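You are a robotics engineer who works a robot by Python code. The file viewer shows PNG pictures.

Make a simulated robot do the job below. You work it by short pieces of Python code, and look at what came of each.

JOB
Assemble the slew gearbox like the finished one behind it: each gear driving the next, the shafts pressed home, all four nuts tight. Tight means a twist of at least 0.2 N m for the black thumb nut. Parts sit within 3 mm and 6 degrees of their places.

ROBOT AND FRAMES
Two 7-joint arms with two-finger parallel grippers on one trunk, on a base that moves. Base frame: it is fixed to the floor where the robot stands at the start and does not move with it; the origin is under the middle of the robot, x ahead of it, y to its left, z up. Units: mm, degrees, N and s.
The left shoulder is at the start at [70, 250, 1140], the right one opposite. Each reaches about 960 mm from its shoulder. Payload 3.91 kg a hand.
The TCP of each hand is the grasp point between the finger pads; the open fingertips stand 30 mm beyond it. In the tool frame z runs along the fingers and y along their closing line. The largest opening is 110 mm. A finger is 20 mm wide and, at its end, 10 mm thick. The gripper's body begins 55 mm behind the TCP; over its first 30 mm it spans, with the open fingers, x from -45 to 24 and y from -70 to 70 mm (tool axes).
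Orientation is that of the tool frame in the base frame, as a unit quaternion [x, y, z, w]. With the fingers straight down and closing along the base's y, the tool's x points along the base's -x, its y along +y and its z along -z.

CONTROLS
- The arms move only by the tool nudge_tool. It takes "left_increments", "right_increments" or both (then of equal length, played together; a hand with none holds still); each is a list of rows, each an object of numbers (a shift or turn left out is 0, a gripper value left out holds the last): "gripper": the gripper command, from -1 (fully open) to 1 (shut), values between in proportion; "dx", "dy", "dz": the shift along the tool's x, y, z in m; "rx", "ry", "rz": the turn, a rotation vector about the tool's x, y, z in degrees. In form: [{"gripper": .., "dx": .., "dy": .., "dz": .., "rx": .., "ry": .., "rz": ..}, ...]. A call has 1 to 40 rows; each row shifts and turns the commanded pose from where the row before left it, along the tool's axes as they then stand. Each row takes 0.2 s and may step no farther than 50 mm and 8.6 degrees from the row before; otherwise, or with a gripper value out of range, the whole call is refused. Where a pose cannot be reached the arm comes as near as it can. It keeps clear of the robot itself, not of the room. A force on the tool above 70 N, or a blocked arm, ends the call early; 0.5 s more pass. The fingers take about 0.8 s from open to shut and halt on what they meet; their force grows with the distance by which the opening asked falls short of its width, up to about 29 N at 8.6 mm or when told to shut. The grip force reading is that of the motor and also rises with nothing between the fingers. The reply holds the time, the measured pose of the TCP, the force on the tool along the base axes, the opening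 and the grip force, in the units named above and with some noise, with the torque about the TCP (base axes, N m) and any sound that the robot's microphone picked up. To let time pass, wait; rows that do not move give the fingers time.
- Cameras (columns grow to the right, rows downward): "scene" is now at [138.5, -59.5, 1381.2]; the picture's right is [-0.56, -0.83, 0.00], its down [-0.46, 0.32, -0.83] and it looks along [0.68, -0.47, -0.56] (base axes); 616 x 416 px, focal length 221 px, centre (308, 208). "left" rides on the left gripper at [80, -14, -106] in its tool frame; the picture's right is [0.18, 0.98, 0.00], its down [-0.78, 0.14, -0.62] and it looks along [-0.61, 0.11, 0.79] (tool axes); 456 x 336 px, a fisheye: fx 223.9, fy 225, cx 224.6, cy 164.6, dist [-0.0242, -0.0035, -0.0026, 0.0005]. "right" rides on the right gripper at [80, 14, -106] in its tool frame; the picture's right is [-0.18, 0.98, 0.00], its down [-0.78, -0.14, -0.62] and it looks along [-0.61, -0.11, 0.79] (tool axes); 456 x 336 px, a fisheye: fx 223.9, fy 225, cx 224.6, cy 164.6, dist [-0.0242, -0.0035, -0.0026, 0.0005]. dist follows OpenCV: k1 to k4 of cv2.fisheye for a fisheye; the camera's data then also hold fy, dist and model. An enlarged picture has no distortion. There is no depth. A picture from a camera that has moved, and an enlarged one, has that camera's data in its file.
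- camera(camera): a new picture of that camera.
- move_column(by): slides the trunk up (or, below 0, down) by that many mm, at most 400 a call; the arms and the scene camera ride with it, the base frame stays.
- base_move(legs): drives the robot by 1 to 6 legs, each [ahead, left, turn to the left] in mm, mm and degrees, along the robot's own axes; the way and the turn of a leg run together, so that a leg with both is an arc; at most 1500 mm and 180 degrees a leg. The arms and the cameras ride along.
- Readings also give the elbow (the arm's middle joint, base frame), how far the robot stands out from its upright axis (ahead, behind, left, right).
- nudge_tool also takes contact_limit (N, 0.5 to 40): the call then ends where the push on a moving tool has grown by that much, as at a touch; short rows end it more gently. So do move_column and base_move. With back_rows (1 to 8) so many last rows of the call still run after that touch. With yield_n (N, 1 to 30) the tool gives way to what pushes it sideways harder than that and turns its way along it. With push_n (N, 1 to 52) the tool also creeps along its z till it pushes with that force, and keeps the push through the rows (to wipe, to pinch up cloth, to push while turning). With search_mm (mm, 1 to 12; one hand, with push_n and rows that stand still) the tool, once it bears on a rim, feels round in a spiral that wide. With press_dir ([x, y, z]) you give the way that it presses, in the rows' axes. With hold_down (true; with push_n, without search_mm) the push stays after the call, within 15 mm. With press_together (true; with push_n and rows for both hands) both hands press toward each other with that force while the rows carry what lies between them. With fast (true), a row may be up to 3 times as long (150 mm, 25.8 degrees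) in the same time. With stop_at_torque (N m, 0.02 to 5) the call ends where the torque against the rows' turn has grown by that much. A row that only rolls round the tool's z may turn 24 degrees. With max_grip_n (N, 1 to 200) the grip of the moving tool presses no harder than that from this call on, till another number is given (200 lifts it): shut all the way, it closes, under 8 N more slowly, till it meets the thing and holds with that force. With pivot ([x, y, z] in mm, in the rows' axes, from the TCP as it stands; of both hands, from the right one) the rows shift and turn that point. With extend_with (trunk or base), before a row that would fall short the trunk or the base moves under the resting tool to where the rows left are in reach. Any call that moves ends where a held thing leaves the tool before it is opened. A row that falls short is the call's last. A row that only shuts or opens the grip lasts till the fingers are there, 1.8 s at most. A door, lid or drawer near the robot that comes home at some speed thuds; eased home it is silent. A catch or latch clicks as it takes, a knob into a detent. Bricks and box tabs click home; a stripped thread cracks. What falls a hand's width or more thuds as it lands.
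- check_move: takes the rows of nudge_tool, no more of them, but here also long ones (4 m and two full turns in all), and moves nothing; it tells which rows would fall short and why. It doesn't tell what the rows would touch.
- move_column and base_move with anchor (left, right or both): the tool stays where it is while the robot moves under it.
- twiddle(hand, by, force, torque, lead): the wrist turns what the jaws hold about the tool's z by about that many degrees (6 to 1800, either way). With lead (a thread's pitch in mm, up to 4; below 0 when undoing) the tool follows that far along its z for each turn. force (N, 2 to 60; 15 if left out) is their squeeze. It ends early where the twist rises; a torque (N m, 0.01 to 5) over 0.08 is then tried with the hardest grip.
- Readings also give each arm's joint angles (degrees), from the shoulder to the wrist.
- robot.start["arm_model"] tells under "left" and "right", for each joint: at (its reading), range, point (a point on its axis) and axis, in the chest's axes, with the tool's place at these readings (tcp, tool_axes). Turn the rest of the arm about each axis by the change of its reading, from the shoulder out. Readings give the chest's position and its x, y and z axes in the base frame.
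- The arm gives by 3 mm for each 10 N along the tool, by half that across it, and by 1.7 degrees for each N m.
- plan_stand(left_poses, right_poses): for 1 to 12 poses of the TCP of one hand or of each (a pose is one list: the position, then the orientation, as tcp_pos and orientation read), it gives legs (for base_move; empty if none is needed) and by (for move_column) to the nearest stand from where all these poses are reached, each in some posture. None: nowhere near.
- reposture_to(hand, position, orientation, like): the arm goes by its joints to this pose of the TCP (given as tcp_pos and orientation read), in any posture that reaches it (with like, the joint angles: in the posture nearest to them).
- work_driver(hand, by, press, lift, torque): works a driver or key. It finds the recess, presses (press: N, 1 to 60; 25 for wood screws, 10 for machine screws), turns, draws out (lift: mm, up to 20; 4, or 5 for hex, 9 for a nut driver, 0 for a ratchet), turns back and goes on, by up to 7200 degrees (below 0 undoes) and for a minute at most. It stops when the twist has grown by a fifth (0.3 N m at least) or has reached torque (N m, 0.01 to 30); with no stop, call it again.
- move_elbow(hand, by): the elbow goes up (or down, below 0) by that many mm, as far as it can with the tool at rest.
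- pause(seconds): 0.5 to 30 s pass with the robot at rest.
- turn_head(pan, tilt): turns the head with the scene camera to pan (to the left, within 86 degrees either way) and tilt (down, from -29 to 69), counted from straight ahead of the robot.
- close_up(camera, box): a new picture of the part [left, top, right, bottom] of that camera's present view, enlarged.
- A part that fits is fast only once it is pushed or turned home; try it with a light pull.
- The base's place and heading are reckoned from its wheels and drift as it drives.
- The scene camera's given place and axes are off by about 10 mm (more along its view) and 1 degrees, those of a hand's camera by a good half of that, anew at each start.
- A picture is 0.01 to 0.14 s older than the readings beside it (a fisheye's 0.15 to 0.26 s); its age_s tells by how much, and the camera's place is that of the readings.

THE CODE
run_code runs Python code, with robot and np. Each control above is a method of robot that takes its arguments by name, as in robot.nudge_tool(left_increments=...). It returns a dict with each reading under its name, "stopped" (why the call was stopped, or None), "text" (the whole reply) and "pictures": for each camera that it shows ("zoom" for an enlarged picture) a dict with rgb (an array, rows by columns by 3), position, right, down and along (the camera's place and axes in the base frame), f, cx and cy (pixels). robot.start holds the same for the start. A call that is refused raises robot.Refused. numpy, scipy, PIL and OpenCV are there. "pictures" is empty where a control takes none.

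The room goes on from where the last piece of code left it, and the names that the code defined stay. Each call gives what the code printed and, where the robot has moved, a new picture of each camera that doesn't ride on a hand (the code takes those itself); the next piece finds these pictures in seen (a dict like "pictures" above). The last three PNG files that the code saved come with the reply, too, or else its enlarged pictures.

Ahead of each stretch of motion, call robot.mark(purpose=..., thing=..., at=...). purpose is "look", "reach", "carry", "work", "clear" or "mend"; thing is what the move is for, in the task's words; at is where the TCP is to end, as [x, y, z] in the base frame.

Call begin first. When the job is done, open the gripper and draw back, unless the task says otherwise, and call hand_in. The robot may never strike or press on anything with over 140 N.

Request:
begin()

```text
The code runs in /workdir/runs/start0.
t: 0.0
left_tcp_pos: [614.9, -37.9, 1110.0]
left_orientation: [-0.002, 1.0, 0.001, -0.001]
left_force: [-1.0, 0.2, 0.8]
left_torque: [0.0, 0.0, 0.01]
left_finger_gap: 109.9
left_gripper_force: 0.0
left_joint angles: [89.6, 5.4, -63.6, 75.9, 82.6, -115.3, 68.7]
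left_elbow: [467.6, 269.0, 1142.5]
right_tcp_pos: [81.5, -683.2, 1105.5]
right_orientation: [-0.001, 1.0, 0.001, -0.002]
right_force: [-0.3, -0.4, 0.3]
right_torque: [-0.01, -0.01, -0.01]
right_finger_gap: 110.1
right_gripper_force: 0.0
right_joint angles: [118.2, 28.2, 68.5, 113.0, 64.7, 86.8, 34.8]
right_elbow: [368.5, -455.2, 1308.5]
trunk travel left (down, up): [-575.0, 365.0]
robot x, y, heading: [-0.5, -0.5, -0.1]
stands out: [667.0, 290.0, 349.0, 754.0]
chest position: [5.0, -2.3, 1139.7]
chest axes: [[1.0, 0.0, -0.0036], [0.0, 1.0, 0.0018], [0.0036, -0.0018, 1.0]]
head pan, tilt: [-34.3, 33.9]
at 0 s; pictures: scene
```

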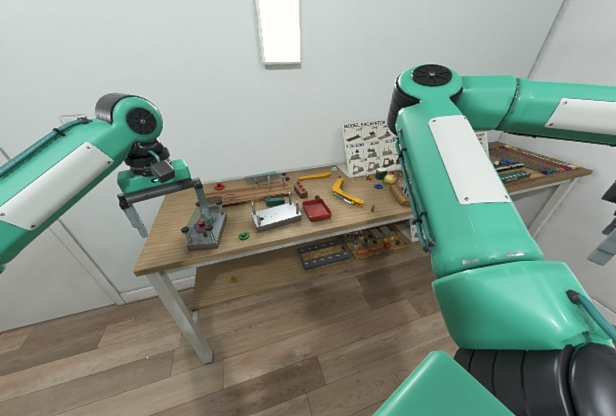

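```python
import numpy as np, json
from PIL import Image
print(robot.start.keys())
print(json.dumps(robot.start['arm_model'], default=lambda o: np.array(o).tolist()))
p=robot.start['pictures']['scene']
print({k:v for k,v in p.items() if k!='rgb'})
r=robot.close_up(camera='scene', box=[160,150,380,290])
z=r['pictures']['zoom']; print({k:v for k,v in z.items() if k!='rgb'}, z['rgb'].shape)
r=robot.close_up(camera='scene', box=[170,190,270,260])
r=robot.close_up(camera='scene', box=[240,170,340,240])
```

```text
dict_keys(['stopped', 'text', 't', 'left_tcp_pos', 'left_orientation', 'left_force', 'left_torque', 'left_finger_gap', 'left_gripper_force', 'left_joint angles', 'left_elbow', 'right_tcp_pos', 'right_orientation', 'right_force', 'right_torque', 'right_finger_gap', 'right_gripper_force', 'right_joint angles', 'right_elbow', 'trunk travel left (down, up)', 'robot x, y, heading', 'stands out', 'chest position', 'chest axes', 'head pan, tilt', 'pictures', 'arm_model'])
{"left": {"at": [89.62, 5.44, -63.6, 75.89, 82.58, -115.32, 68.73], "range": [[-66.0, 170.0], [-23.0, 147.0], [-147.0, 147.0], [2.0, 144.0], [-164.0, 164.0], [-115.0, 115.0], [-172.0, 172.0]], "point": [[65.9, 176.5, 0.3], [65.9, 252.1, 0.1], [185.4, 263.5, -0.3], [465.8, 272.2, 7.7], [523.4, 178.8, 56.6], [605.5, -32.7, 165.2], [605.8, -32.9, 110.2]], "axis": [[0.0, -1.0, 0.0018], [0.0031, 0.0018, 1.0], [-0.9955, -0.0949, 0.0032], [0.0394, -0.4442, -0.8951], [-0.3264, 0.8409, -0.4317], [-0.9314, -0.3639, -0.0047], [-0.0059, 0.0024, 1.0]], "slides": [false, false, false, false, false, false, false], "tcp": [606.6, -33.2, -24.8], "tool_axes": [[-1.0, -0.0013, -0.0059], [-0.0013, 1.0, -0.0024], [0.0059, -0.0024, -1.0]]}, "right": {"at": [118.23, 28.22, 68.5, 113.05, 64.71, 86.8, 34.76], "range": [[-66.0, 170.0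], [-23.0, 147.0], [-147.0, 147.0], [2.0, 144.0], [-164.0, 164.0], [-115.0, 115.0], [-172.0, 172.0]], "point": [[65.9, -172.3, 0.9], [65.9, -247.9, 1.0], [158.9, -304.6, 51.5], [364.6, -453.2, 171.5], [277.4, -535.7, 173.1], [71.1, -678.9, 158.1], [71.5, -679.1, 103.1]], "axis": [[0.0, -1.0, 0.0018], [0.4761, -0.0016, -0.8794], [0.7749, -0.4721, 0.4204], [0.2906, -0.3246, -0.9001], [-0.8199, -0.5694, -0.0593], [0.5701, -0.8216, 0.0056], [0.0061, -0.0026, -1.0]], "slides": [false, false, false, false, false, false, false], "tcp": [72.3, -679.4, -31.9], "tool_axes": [[-1.0, 0.0, -0.0061], [0.0, 1.0, -0.0026], [0.0061, -0.0026, -1.0]]}}
{'position': array([ 138.5,  -59.5, 1381.2]), 'right': array([-5.633e-01, -8.262e-01,  5.000e-04]), 'down': array([-0.4638,  0.3157, -0.8278]), 'along': array([ 0.6838, -0.4665, -0.5611]), 'f': 221.3, 'cx': 308.0, 'cy': 208.0, 'age_s': 0.052}
{'position': array([ 138.5,  -59.5, 1381.2]), 'right': array([-5.633e-01, -8.262e-01,  5.000e-04]), 'down': array([-0.4638,  0.3157, -0.8278]), 'along': array([ 0.6838, -0.4665, -0.5611]), 'f': 619.6, 'cx': 414.4, 'cy': 174.4, 'age_s': 0.052} (416, 616, 3)
at 0 s; pictures: 002_zoom.png, 003_zoom.png, 004_zoom.png
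```

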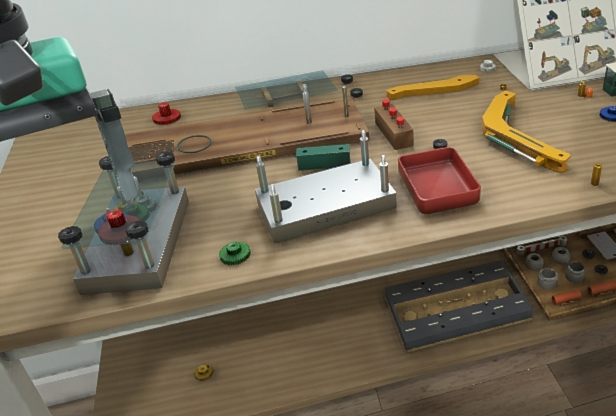

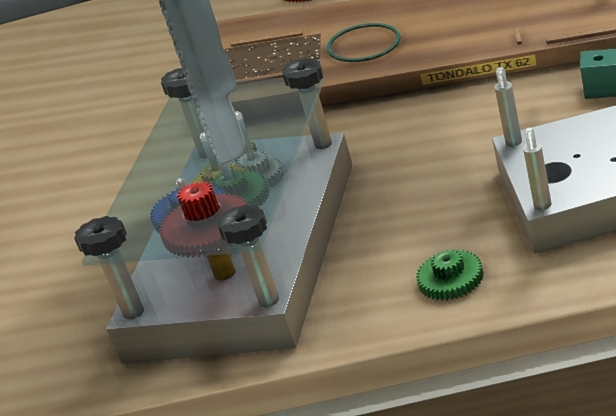

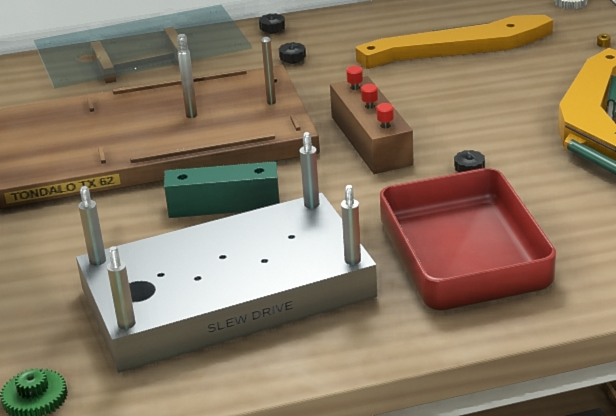

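```python
r=robot.close_up(camera='scene', box=[330,110,430,180])
r=robot.close_up(camera='scene', box=[320,160,420,230])
r=robot.close_up(camera='scene', box=[195,160,295,230])
```

```text
at 0 s; pictures: 005_zoom.png, 006_zoom.png, 007_zoom.png
```

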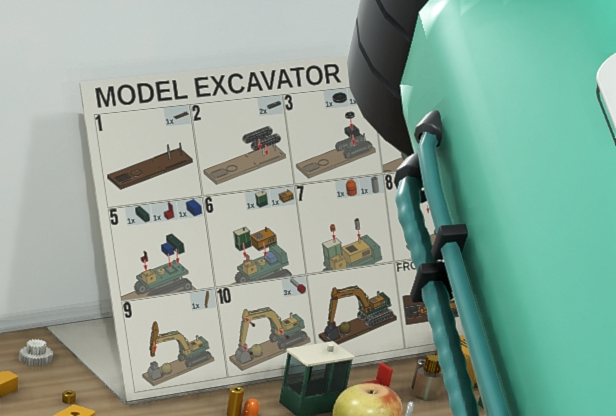

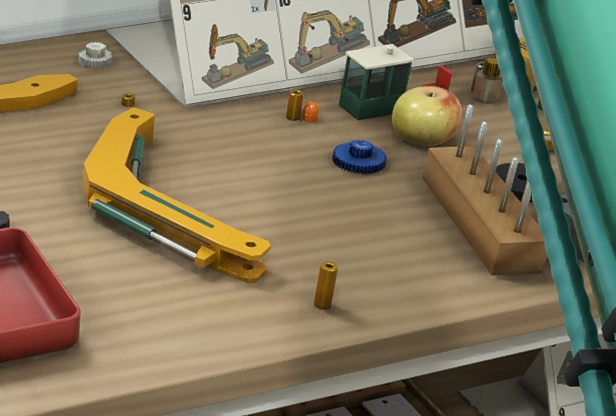

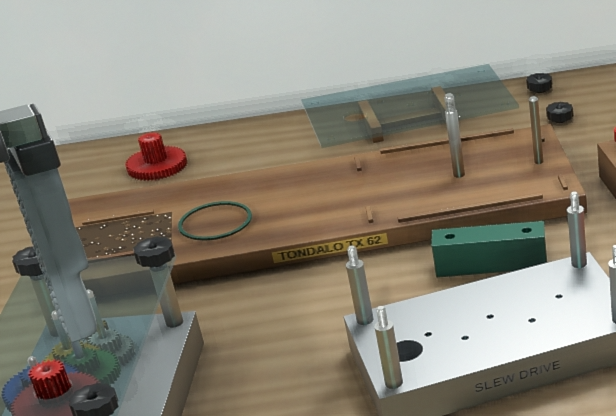

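```python
r=robot.close_up(camera='scene', box=[200,240,300,310])
r=robot.close_up(camera='scene', box=[290,210,420,290])
r=robot.close_up(camera='scene', box=[480,125,600,205])
```

```text
at 0 s; pictures: 008_zoom.png, 009_zoom.png, 010_zoom.png
```

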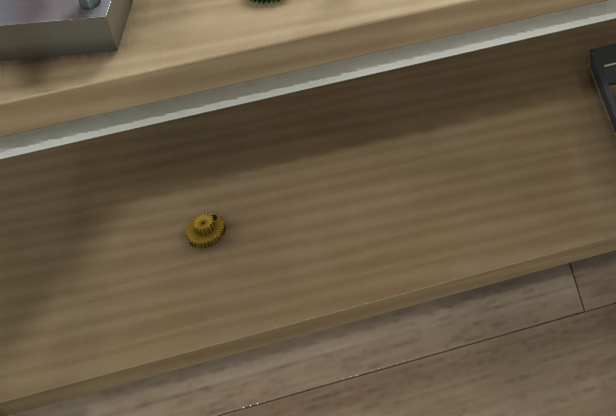

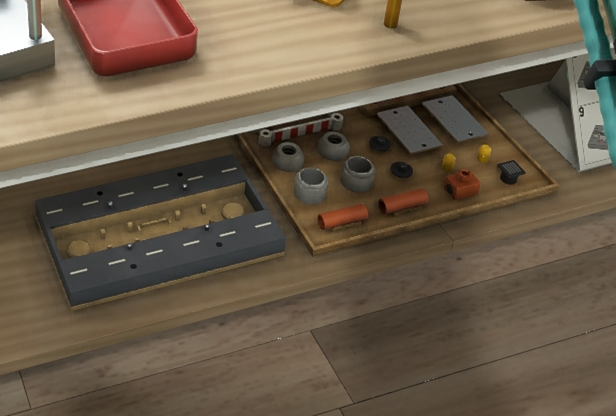

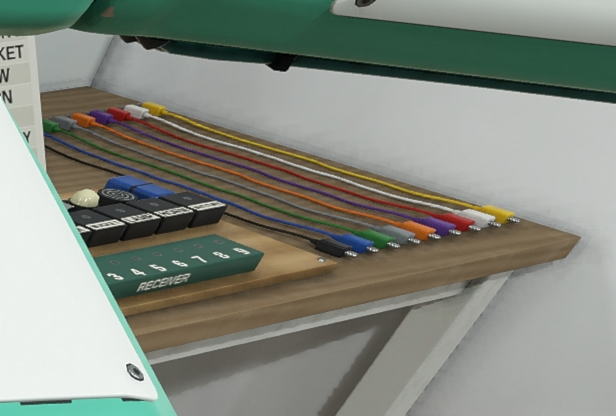

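```python
for c in ['left','right']:
    r=robot.camera(camera=c)
    p=r['pictures'][c]
    print({k:v for k,v in p.items() if k!='rgb'})
    Image.fromarray(p['rgb']).resize((912,672),Image.LANCZOS).save(c+'.png')
```

```text
{'position': array([ 533.9,  -52.1, 1215.8]), 'right': array([-1.792e-01,  9.838e-01,  9.000e-04]), 'down': array([0.7754, 0.1407, 0.6157]), 'along': array([ 0.6056,  0.111 , -0.788 ]), 'f': 223.9, 'cx': 224.6, 'cy': 164.6, 'fy': 225.0, 'dist': array([-0.0242, -0.0035, -0.0026,  0.0005]), 'model': 'fisheye', 'age_s': 0.166}
{'position': array([   1.8, -668.3, 1209.2]), 'right': array([1.778e-01, 9.841e-01, 3.000e-04]), 'down': array([ 0.7744, -0.1402,  0.6168]), 'along': array([ 0.6071, -0.1094, -0.7871]), 'f': 223.9, 'cx': 224.6, 'cy': 164.6, 'fy': 225.0, 'dist': array([-0.0242, -0.0035, -0.0026,  0.0005]), 'model': 'fisheye', 'age_s': 0.212}
at 0 s; pictures: left.png, right.png
```

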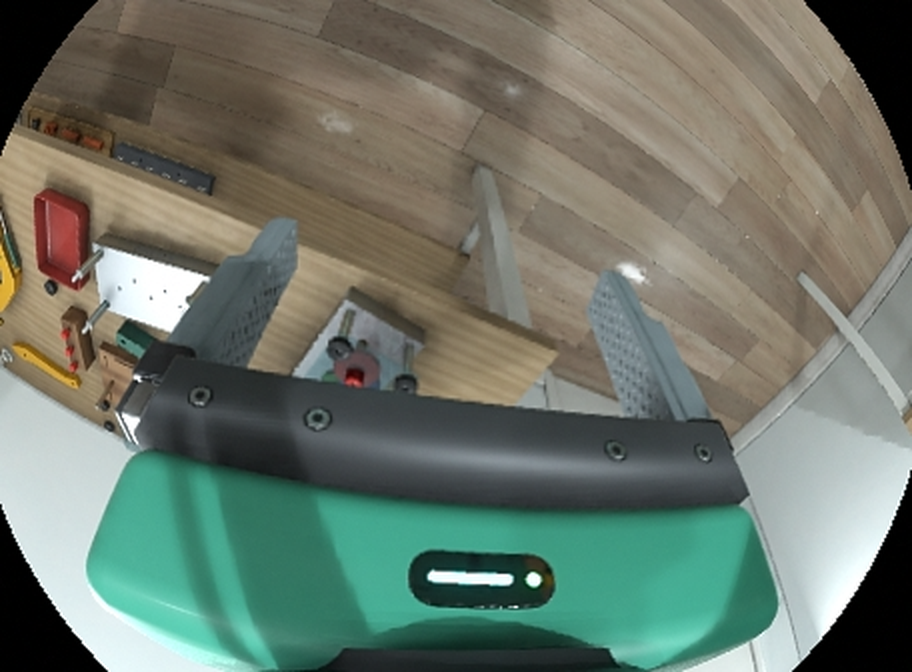

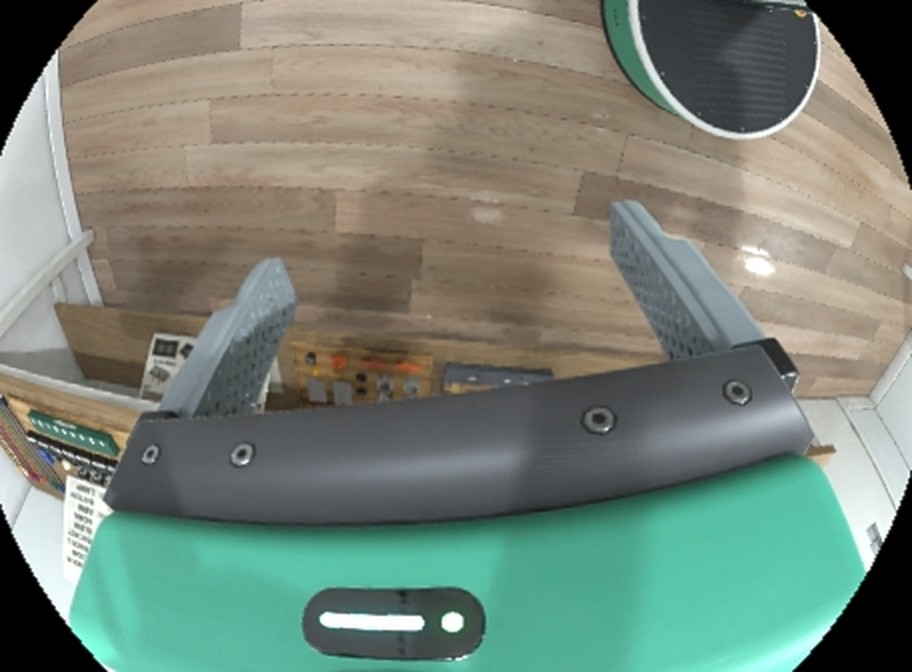

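```python
import cv2
from scipy.spatial.transform import Rotation as Rot
np.set_printoptions(precision=1, suppress=True)
def ray(p,u,v):
    if p.get('model')=='fisheye':
        K=np.array([[p['f'],0,p['cx']],[0,p['fy'],p['cy']],[0,0,1]])
        xy=cv2.fisheye.undistortPoints(np.array([[[u,v]]],float),K,np.array(p['dist'],float)).ravel()
        x,y=xy
    else:
        x=(u-p['cx'])/p['f']; y=(v-p['cy'])/p.get('fy',p['f'])
    d=x*np.array(p['right'])+y*np.array(p['down'])+np.array(p['along'])
    return np.array(p['position'],float), d/np.linalg.norm(d)
def onz(p,u,v,z):
    o,d=ray(p,u,v); return o+d*(z-o[2])/d[2]
def tri(*obs):
    A=np.zeros((3,3)); b=np.zeros(3); rs=[]
    for p,u,v in obs:
        o,d=ray(p,u,v); M=np.eye(3)-np.outer(d,d); A+=M; b+=M@o; rs.append((o,M))
    X=np.linalg.solve(A,b)
    return X,[round(float(np.linalg.norm(M@(X-o))),1) for o,M in rs]
def proj(p,X):
    X=np.atleast_2d(np.array(X,float))-np.array(p['position'])
    c=np.stack([X@np.array(p['right']),X@np.array(p['down']),X@np.array(p['along'])],1)
    if p.get('model')=='fisheye':
        r=np.hypot(c[:,0],c[:,1]); th=np.arctan2(r,c[:,2]); k=p['dist']
        td=th*(1+k[0]*th**2+k[1]*th**4+k[2]*th**6+k[3]*th**8)
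        return np.stack([p['f']*td*c[:,0]/r+p['cx'],p['fy']*td*c[:,1]/r+p['cy']],1)
    return np.stack([p['f']*c[:,0]/c[:,2]+p['cx'],p.get('fy',p['f'])*c[:,1]/c[:,2]+p['cy']],1)
def zoom(cam,box):
    return robot.close_up(camera=cam,box=[int(round(b)) for b in box])['pictures']['zoom']
S0=robot.start['pictures']['scene']
L0=robot.camera(camera='left')['pictures']['left']
print('corner',tri((S0,134.5,270),(L0,278.5,175)))
zl=zoom('left',[130,130,230,205])
zl2=zoom('left',[0,80,130,176])
zs=zoom('scene',[170,190,270,260])
for z in (zl,zl2,zs): print({k:v for k,v in z.items() if k!='rgb'},z['rgb'].shape)
```

```text
corner (array([844.5, 133.3, 820.1]), [2.1, 2.1])
{'position': array([ 533.9,  -52.1, 1215.8]), 'right': array([-0.2,  1. ,  0. ]), 'down': array([0.8, 0.1, 0.6]), 'along': array([ 0.6,  0.1, -0.8]), 'f': 945.0, 'cx': 432.5, 'cy': 214.4, 'age_s': 0.166} (456, 456, 3)
{'position': array([ 533.9,  -52.1, 1215.8]), 'right': array([-0.2,  1. ,  0. ]), 'down': array([0.8, 0.1, 0.6]), 'along': array([ 0.6,  0.1, -0.8]), 'f': 312.7, 'cx': 597.3, 'cy': 326.4, 'age_s': 0.166} (456, 456, 3)
{'position': array([ 138.5,  -59.5, 1381.2]), 'right': array([-0.6, -0.8,  0. ]), 'down': array([-0.5,  0.3, -0.8]), 'along': array([ 0.7, -0.5, -0.6]), 'f': 1315.1, 'cx': 831.0, 'cy': 107.0, 'age_s': 0.052} (416, 616, 3)
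at 0 s; pictures: 014_zoom.png, 015_zoom.png, 016_zoom.png
```

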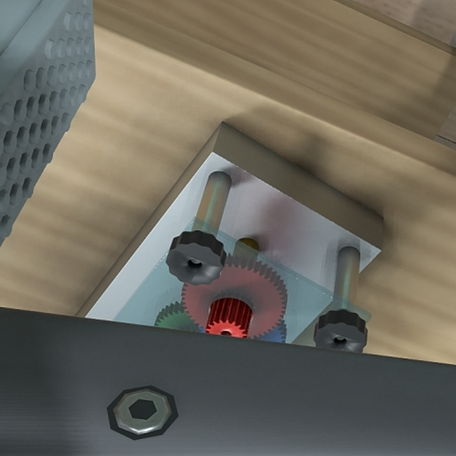

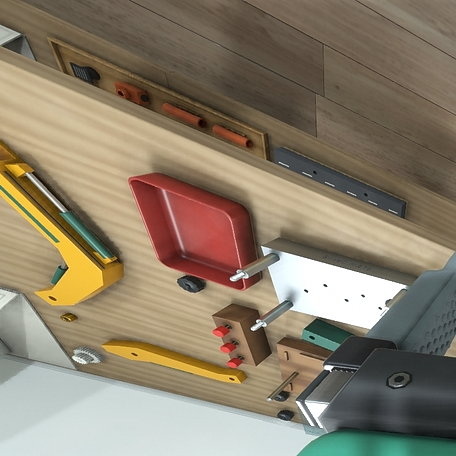

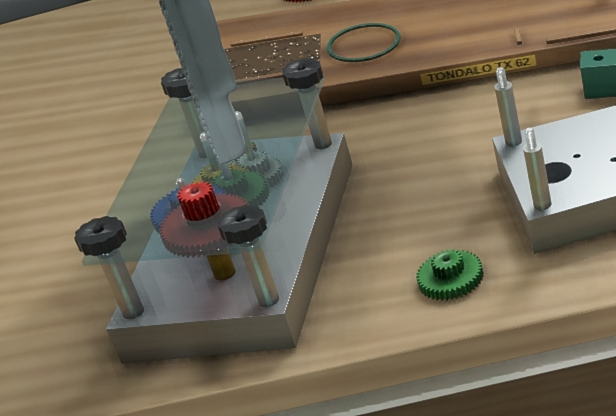

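```python
print('model bottom corner L',tri((zs,120,361),(zl,384,218)))
print('model top corner L',tri((zs,108,326),(zl,381,249)))
print('model bottom corner R',tri((zs,295,346),(zl,222,122)))
print('model top corner R',tri((zs,291,314),(zl,212,152)))
print('nut',tri((zs,100,231),(zl,340,341)),tri((zs,243,219),(zl,196,265)))
ZT=820
pts={'cornerL':(134.5,270),'cornerR':(592,171),'backR':(500,140),'green':(243.5,236.5),'red':(219,187),'white':(335,168),'blue':(378.5,186),'longsp':(373,212),'midsp':(368,179.5),'smallsp':(341,176.5),'nut1':(284,174),'nut2':(287.5,178.5),'nut3':(316.5,197),'cover':(263,178),'base_fl':(259,232),'base_fr':(301,220),'shaftblock':(399,198),'motor':(399,176),'tray':(316,210)}
for k,(u,v) in pts.items(): print(k,onz(S0,u,v,ZT))
for z in (200,300,400,500): print(z,onz(S0,233.5,278.5,z))
```

```text
model bottom corner L (array([855.4, -23.5, 806.4]), [3.2, 3.2])
model top corner L (array([851.1, -24.7, 837.9]), [3.5, 3.5])
model bottom corner R (array([ 813. , -115.1,  801.3]), [3.4, 3.4])
model top corner R (array([ 818.9, -117.7,  821.1]), [4.7, 4.7])
nut (array([865.3, -39.6, 893.9]), [2.8, 2.8]) (array([ 833.8, -110.7,  889.8]), [3.5, 3.5])
cornerL [842.6 131.3 820. ]
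cornerR [  189.6 -2159.8   820. ]
backR [  757.  -2405.3   820. ]
green [ 800.9 -215.   820. ]
red [1247.9 -250.4  820. ]
white [1091.9 -911.2  820. ]
blue [ 783.9 -951.9  820. ]
longsp [ 635.4 -745.   820. ]
midsp [ 868.2 -962.6  820. ]
smallsp [ 981.6 -863.1  820. ]
nut1 [1193.9 -609.6  820. ]
nut2 [1131.7 -597.4  820. ]
nut3 [ 878.1 -614.2  820. ]
cover [1215.  -486.1  820. ]
base_fl [ 792.1 -274.4  820. ]
base_fr [ 765.  -451.5  820. ]
shaftblock [ 645.7 -939.1  820. ]
motor [  799.  -1143.1   820. ]
tray [ 789.2 -546.6  820. ]
200 [1177.5 -185.2  200. ]
300 [1089.6 -174.6  300. ]
400 [1001.6 -163.9  400. ]
500 [ 913.6 -153.3  500. ]
at 0 s; pictures: none, as the robot has not moved
```

```python
R0=robot.camera(camera='right')['pictures']['right']
zr=zoom('right',[130,140,300,230])
zr2=zoom('right',[290,0,420,90])
zs2=zoom('scene',[290,210,420,290])
```

```text
at 0 s; pictures: 018_zoom.png, 019_zoom.png, 020_zoom.png
```

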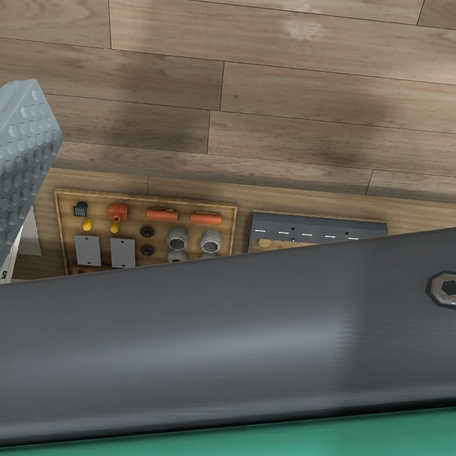

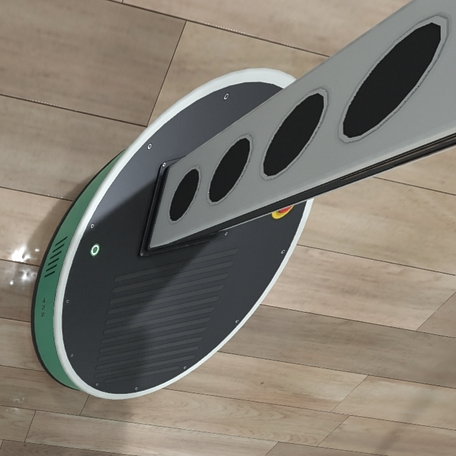

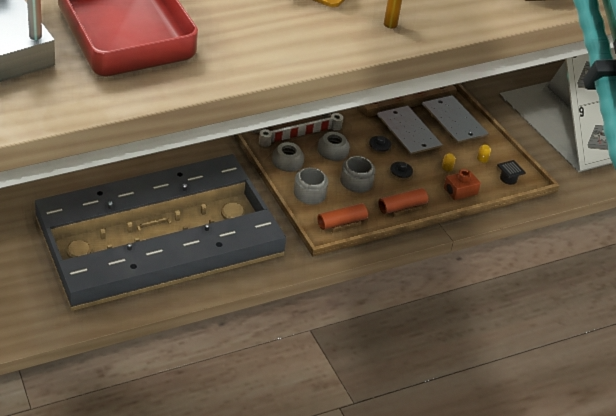

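```python
print('tray corner',tri((zs2,558,186),(zr,54,190)))
print('tray corner2',tri((zs2,313,250),(zr,238,204)))
print('road corner',tri((zs2,284,234),(zr,252,221)), tri((zs2,67,284),(zr,388,231)))
print('floor joint',tri((zs2,20,372),(zr,373,170)), tri((zs2,310,331),(zr,207,153)))
for z in (200,250,300): print(z,[onz(zr2,u,v,z) for u,v in [(100,398),(54,310),(130,145),(265,68),(240,330)]])
```

```text
tray corner (array([  649.4, -1210.9,   346.6]), [8.2, 8.2])
tray corner2 (array([ 758.7, -845.9,  342.1]), [8.2, 8.2])
road corner (array([ 791.3, -821.3,  361.5]), [5.8, 5.8]) (array([ 879. , -538.8,  359.3]), [9.1, 9.1])
floor joint (array([ 981.4, -526.2,   50.4]), [29.0, 29.0]) (array([ 819.5, -948.4,   48.8]), [6.2, 6.2])
200 [array([281.6, -64.7, 200. ]), array([   5.7, -262.2,  200. ]), array([-259.6, -130.3,  200. ]), array([-308.3,  116.7,  200. ]), array([158.1, 318.5, 200. ])]
250 [array([267.7, -94.6, 250. ]), array([   5.5, -282.3,  250. ]), array([-246.7, -157. ,  250. ]), array([-293. ,   77.8,  250. ]), array([150.4, 269.6, 250. ])]
300 [array([ 253.8, -124.5,  300. ]), array([   5.3, -302.4,  300. ]), array([-233.7, -183.6,  300. ]), array([-277.6,   38.9,  300. ]), array([142.6, 220.7, 300. ])]
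at 0 s; pictures: none, as the robot has not moved
```

```python
def sv(p,name,scale=1):
    im=Image.fromarray(p['rgb'])
    if scale!=1: im=im.resize((int(im.width*scale),int(im.height*scale)),Image.LANCZOS)
    im.save(name)
a=zoom('scene',[185,208,225,240]); sv(a,'a.png',1.5)
b=zoom('scene',[385,162,425,200]); sv(b,'b.png',1.5)
c=zoom('scene',[218,268,250,290]); sv(c,'c.png',1)
```

```text
at 0 s; pictures: a.png, b.png, c.png
```

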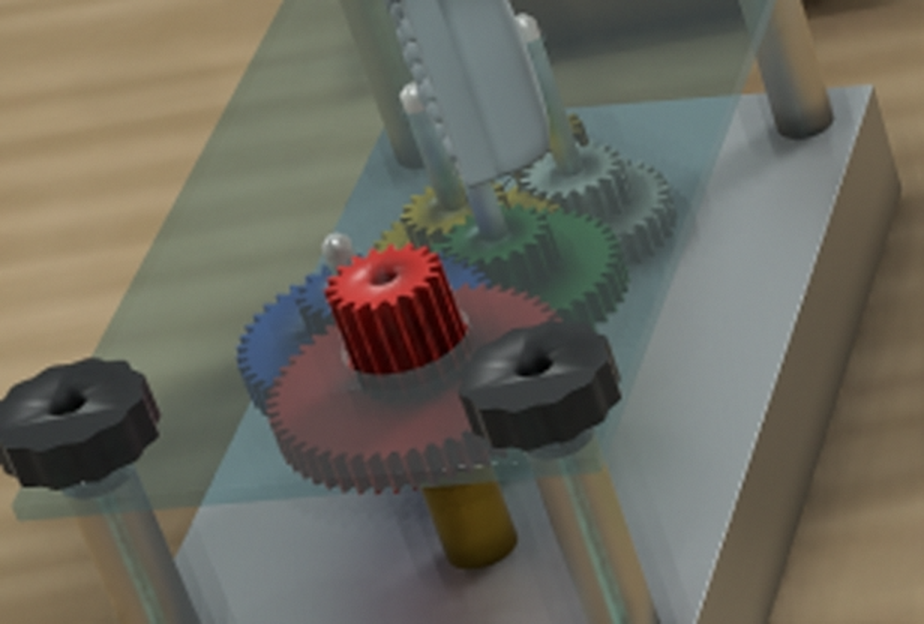

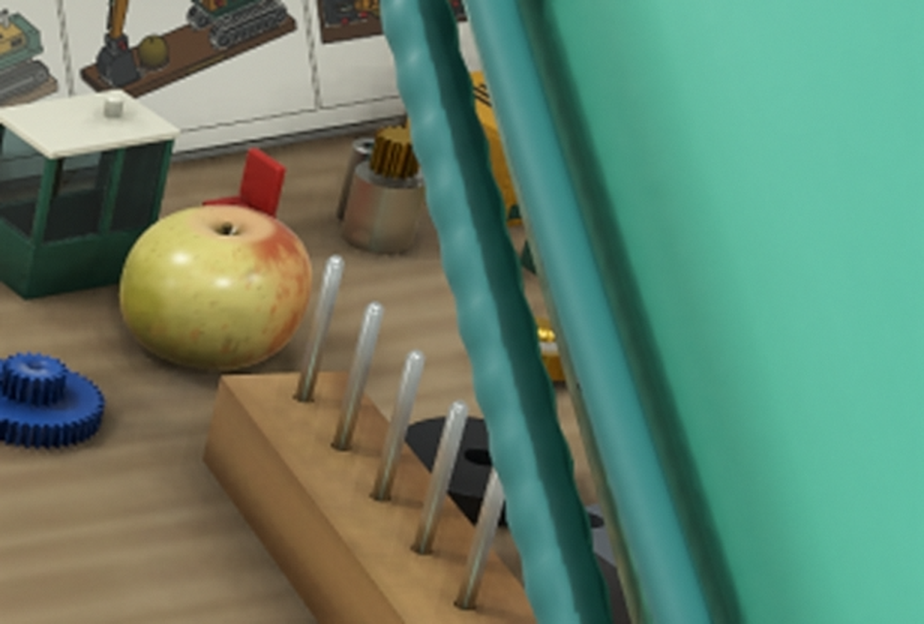

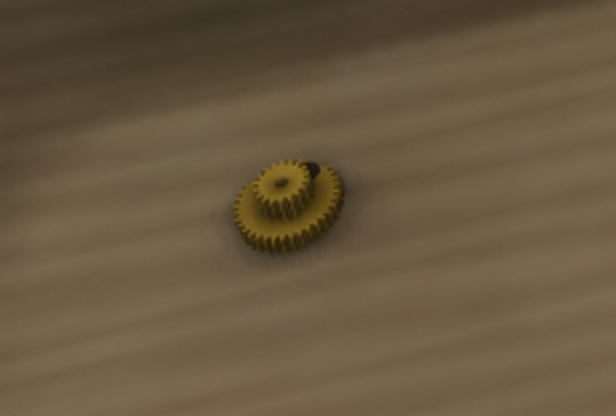

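```python
ST=dict(robot.start)
def upd(r):
    for k,v in r.items():
        if k not in ('pictures','text'): ST[k]=v
    return r
def leg_to(x,y,h):
    x0,y0,h0=ST['robot x, y, heading']
    w=np.radians(h-h0); d=np.array([x-x0,y-y0]); a=-(np.radians(h0)+w/2)
    v=np.array([[np.cos(a),-np.sin(a)],[np.sin(a),np.cos(a)]])@d
    if abs(w)>1e-6: v=v/(np.sin(w/2)/(w/2))
    return [float(v[0]),float(v[1]),float(h-h0)]
C=np.array([861,136.]); E=np.array([-0.274,-0.962]); N=np.array([0.962,-0.274])
def st2xy(s,t): return C+s*E+t*N
def xy2st(p): d=np.array(p[:2])-C; return np.array([d@E,d@N])
tg=st2xy(500,-440); lg=leg_to(tg[0],tg[1],-16); print(tg,lg)
robot.mark(purpose='look',thing='finished gearbox and the parts on the bench',at=[880,-420,1110])
r=upd(robot.base_move(legs=[lg])); print(r['stopped'])
r=upd(robot.turn_head(pan=-10,tilt=42)); print(r['text'])
```

```text
[ 300.7 -224.4] [330.67181227886044, -180.12877224011908, -15.9]
None
t: 3.8
left_tcp_pos: [890.0, -422.0, 1110.5]
left_orientation: [0.133, 0.991, 0.002, -0.001]
left_force: [-0.9, 0.5, 1.0]
left_torque: [0.04, -0.02, 0.01]
left_finger_gap: 109.9
left_gripper_force: 0.1
left_joint angles: [89.6, 5.5, -63.6, 75.9, 82.6, -115.4, 68.7]
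left_elbow: [832.7, -88.2, 1148.5]
right_tcp_pos: [202.6, -904.0, 1104.7]
right_orientation: [0.134, 0.991, 0.001, -0.001]
right_force: [0.1, -0.7, -0.4]
right_torque: [0.0, 0.01, -0.01]
right_finger_gap: 110.1
right_gripper_force: 0.0
right_joint angles: [118.2, 28.2, 68.5, 113.0, 64.6, 86.8, 34.8]
right_elbow: [540.5, -759.8, 1309.0]
trunk travel left (down, up): [-575.0, 365.0]
robot x, y, heading: [303.4, -222.7, -15.7]
stands out: [667.0, 290.0, 350.0, 754.0]
chest position: [310.3, -226.2, 1139.1]
chest axes: [[0.964, -0.2658, -0.0036], [0.2658, 0.964, 0.0018], [0.003, -0.0027, 1.0]]
head pan, tilt: [-10.1, 41.9]
at 4 s; pictures: scene
```

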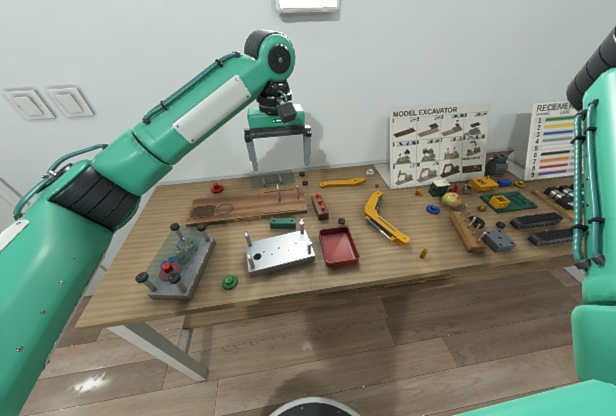

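```python
S1=seen['scene']; print({k:v for k,v in S1.items() if k!='rgb'})
m1=zoom('scene',[128,215,228,305]); sv(m1,'a.png',1.7)
r1=zoom('scene',[410,160,510,228]); sv(r1,'b.png',1.7)
r2=zoom('scene',[480,160,580,228]); sv(r2,'c.png',1.7)
```

```text
{'position': array([ 445.4, -281.7, 1367.5]), 'right': array([-0.4, -0.9, -0. ]), 'down': array([-0.6,  0.3, -0.7]), 'along': array([ 0.7, -0.3, -0.7]), 'f': 221.3, 'cx': 308.0, 'cy': 208.0, 'age_s': 0.045}
at 4 s; pictures: a.png, b.png, c.png
```

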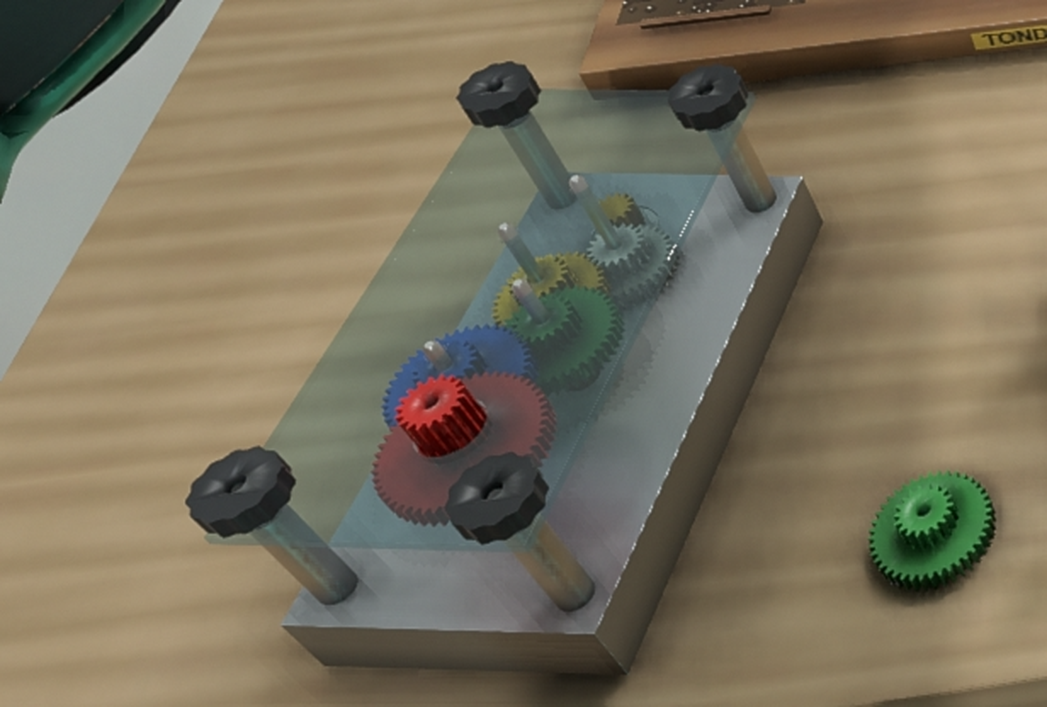

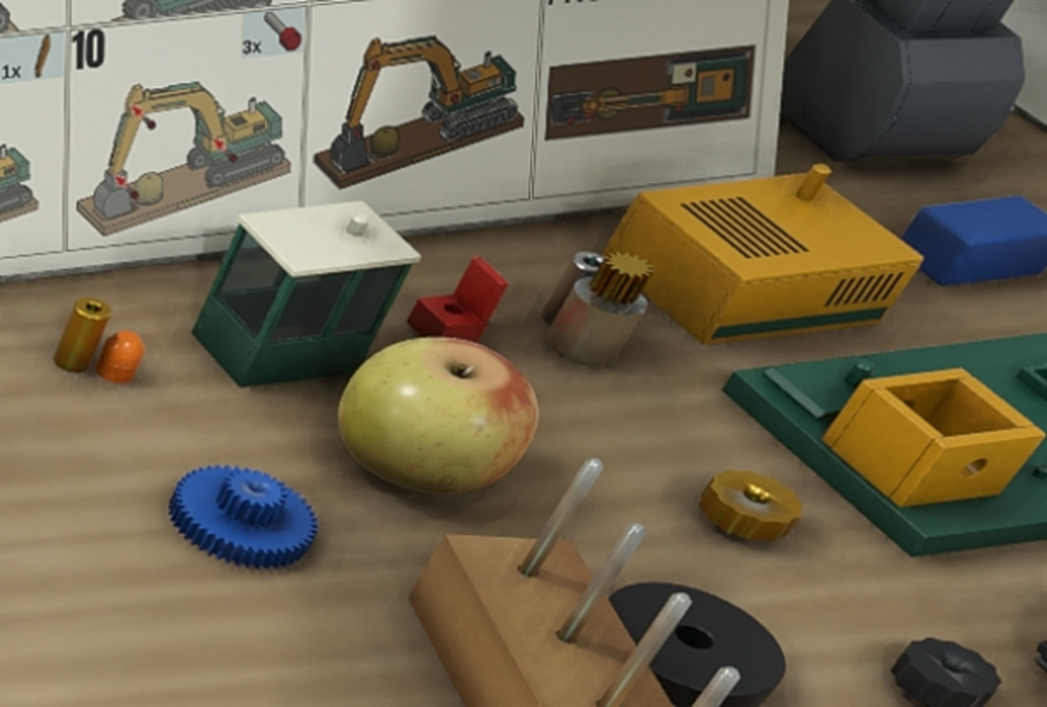

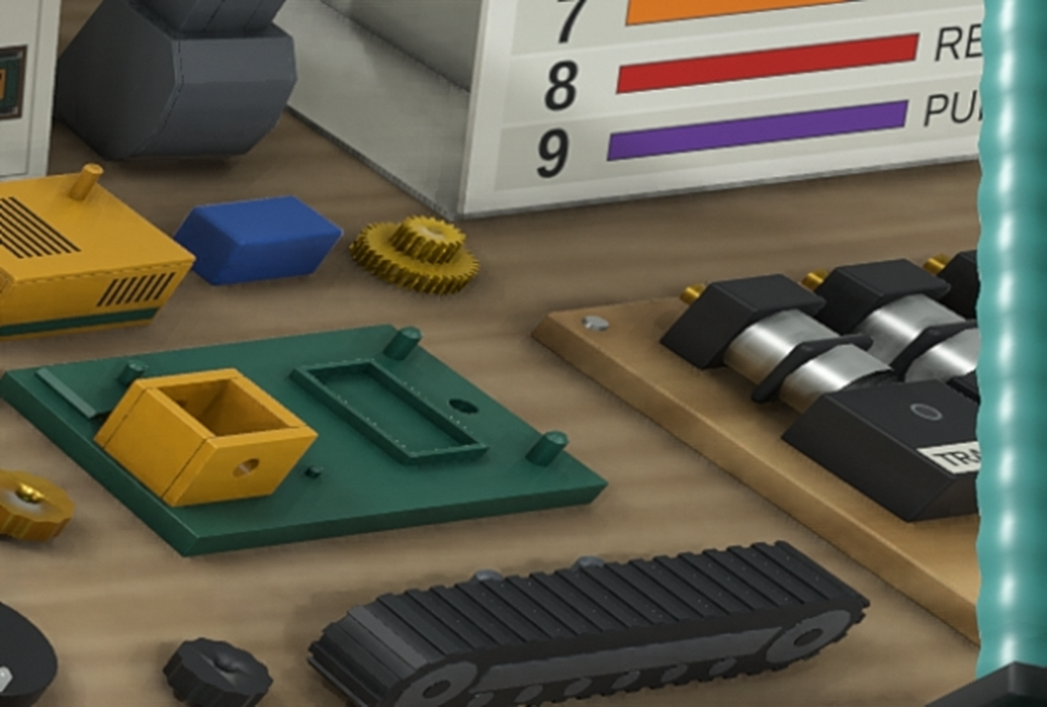

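```python
r3=zoom('scene',[410,200,520,274]); sv(r3,'a.png',1.7)
r4=zoom('scene',[330,160,440,234]); sv(r4,'b.png',1.7)
r5=zoom('scene',[235,155,345,229]); sv(r5,'c.png',1.7)
```

```text
at 4 s; pictures: a.png, b.png, c.png
```

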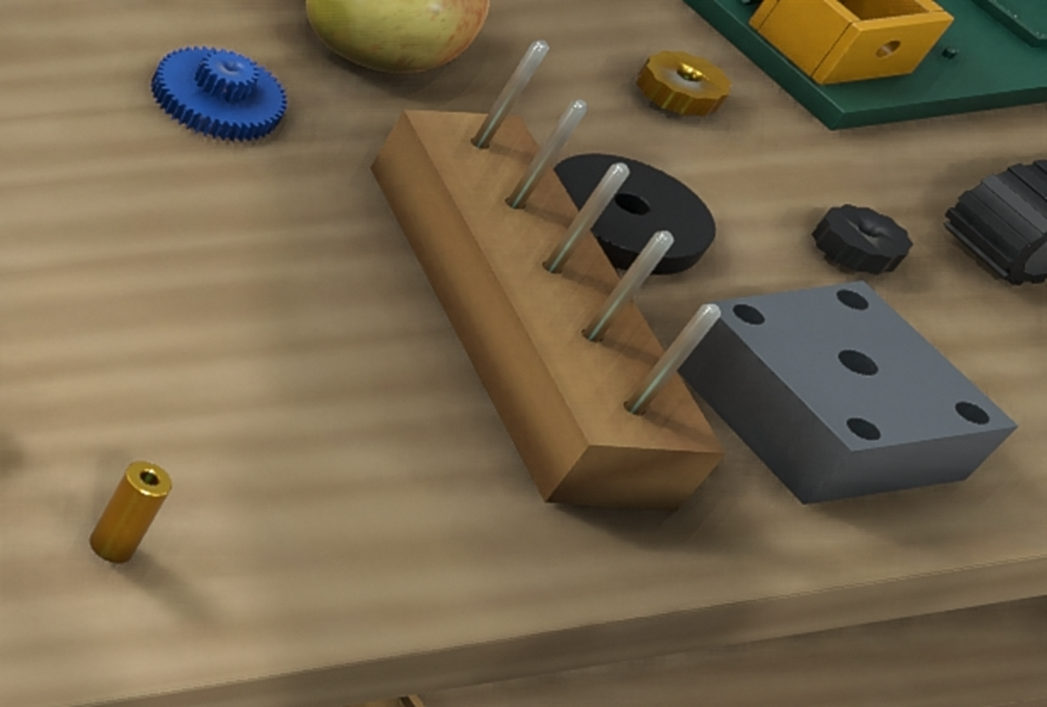

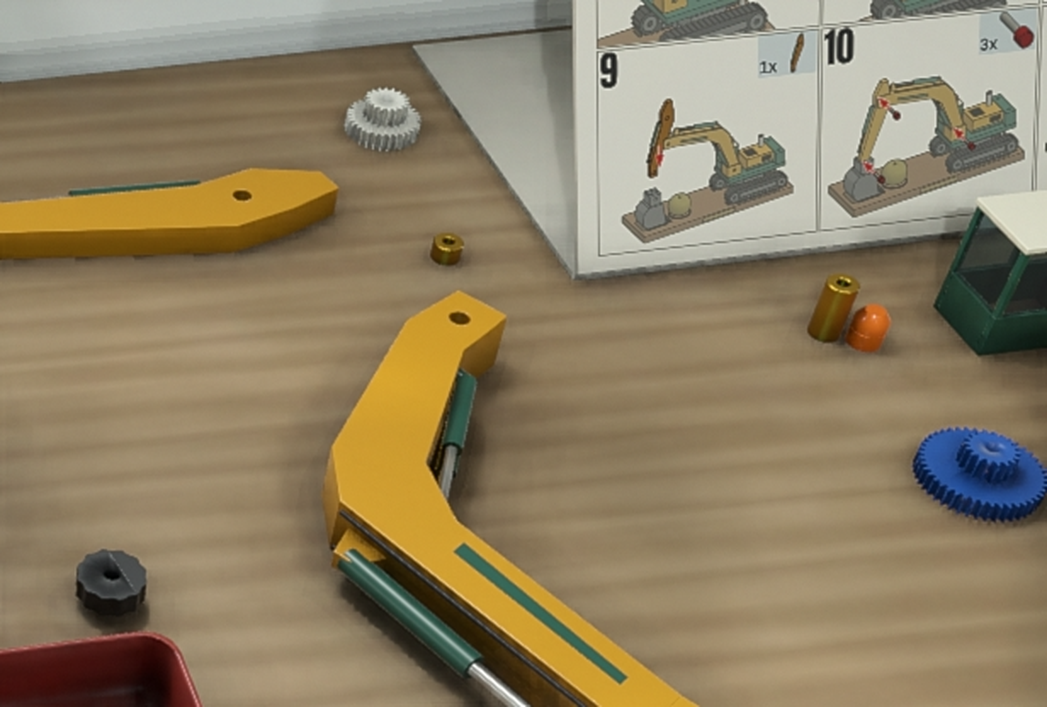

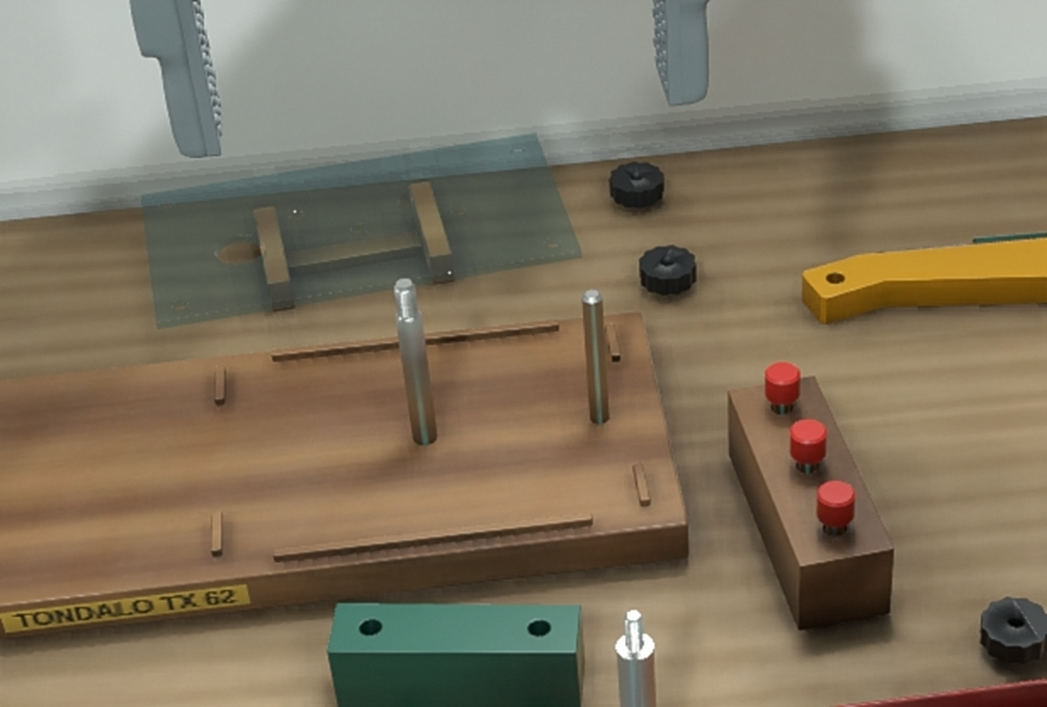

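```python
r6=zoom('scene',[235,212,335,280]); sv(r6,'a.png',1.7)
r7=zoom('scene',[170,165,270,233]); sv(r7,'b.png',1.7)
L1=robot.camera(camera='left')['pictures']['left']; sv(L1,'c.png',2)
```

```text
at 4 s; pictures: a.png, b.png, c.png
```

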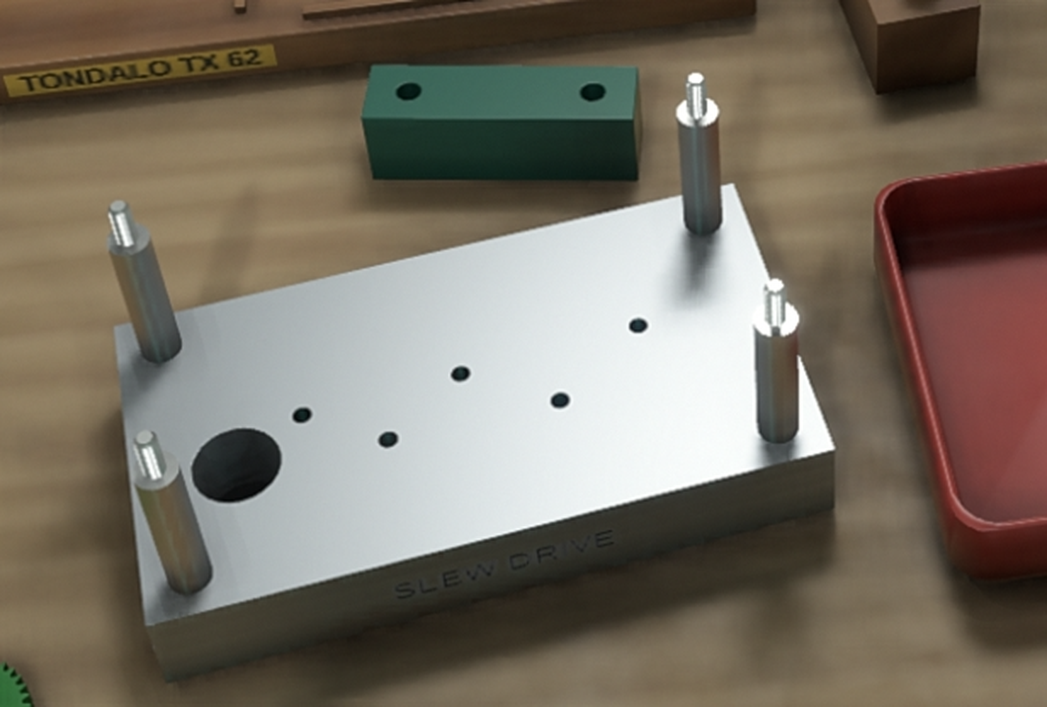

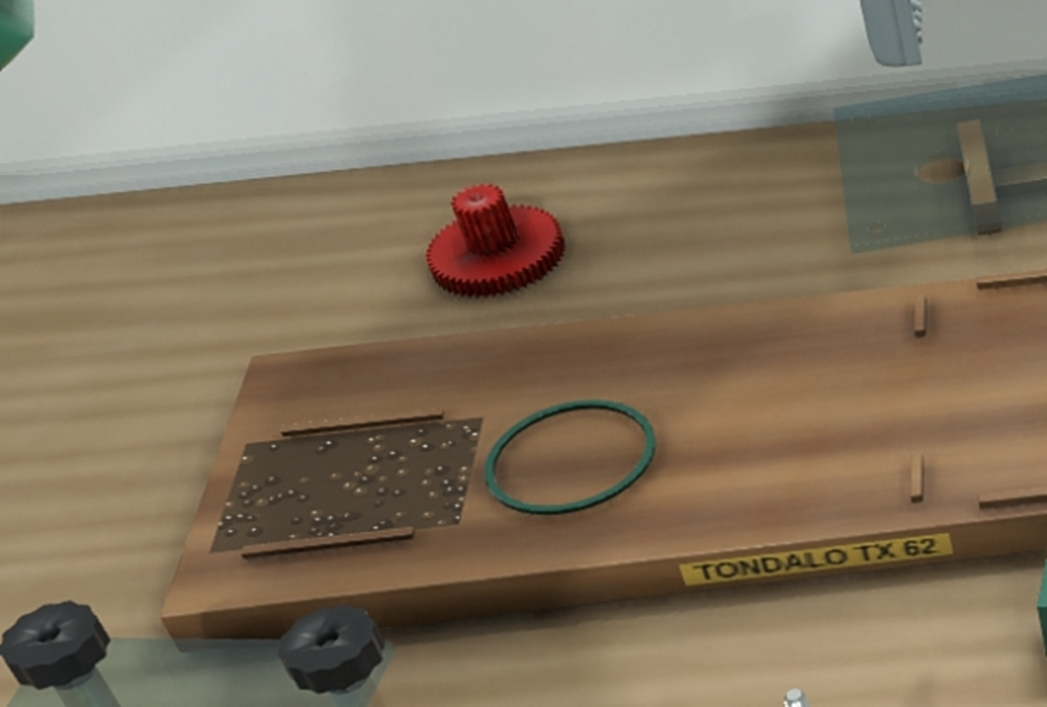

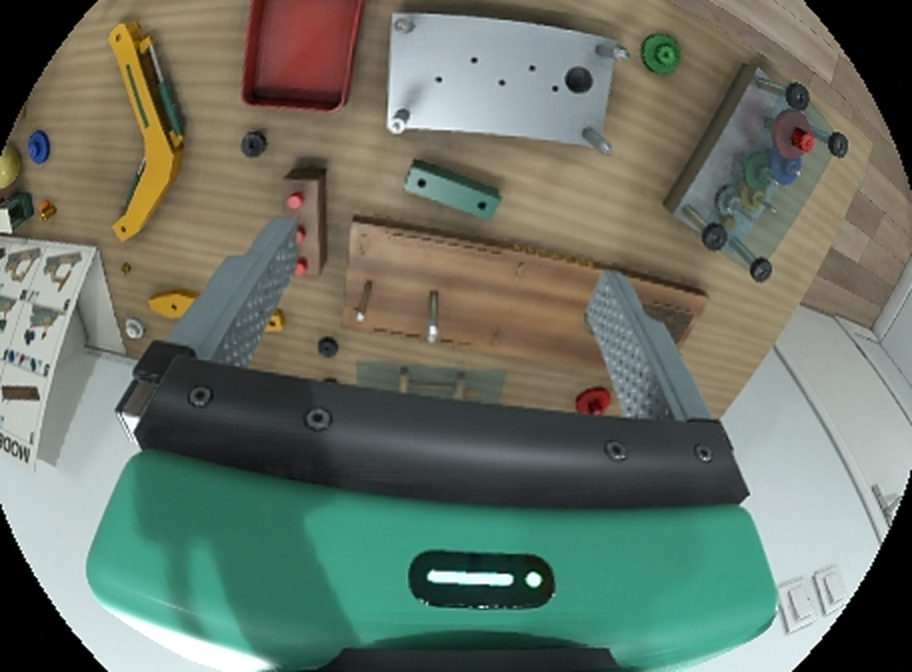

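```python
lm=zoom('left',[335,45,425,135]); sv(lm,'a.png',2)
lb=zoom('left',[185,0,320,85]); sv(lb,'b.png',2)
lc=zoom('left',[10,10,130,180]); sv(lc,'c.png',2)
```

```text
at 4 s; pictures: a.png, b.png, c.png
```

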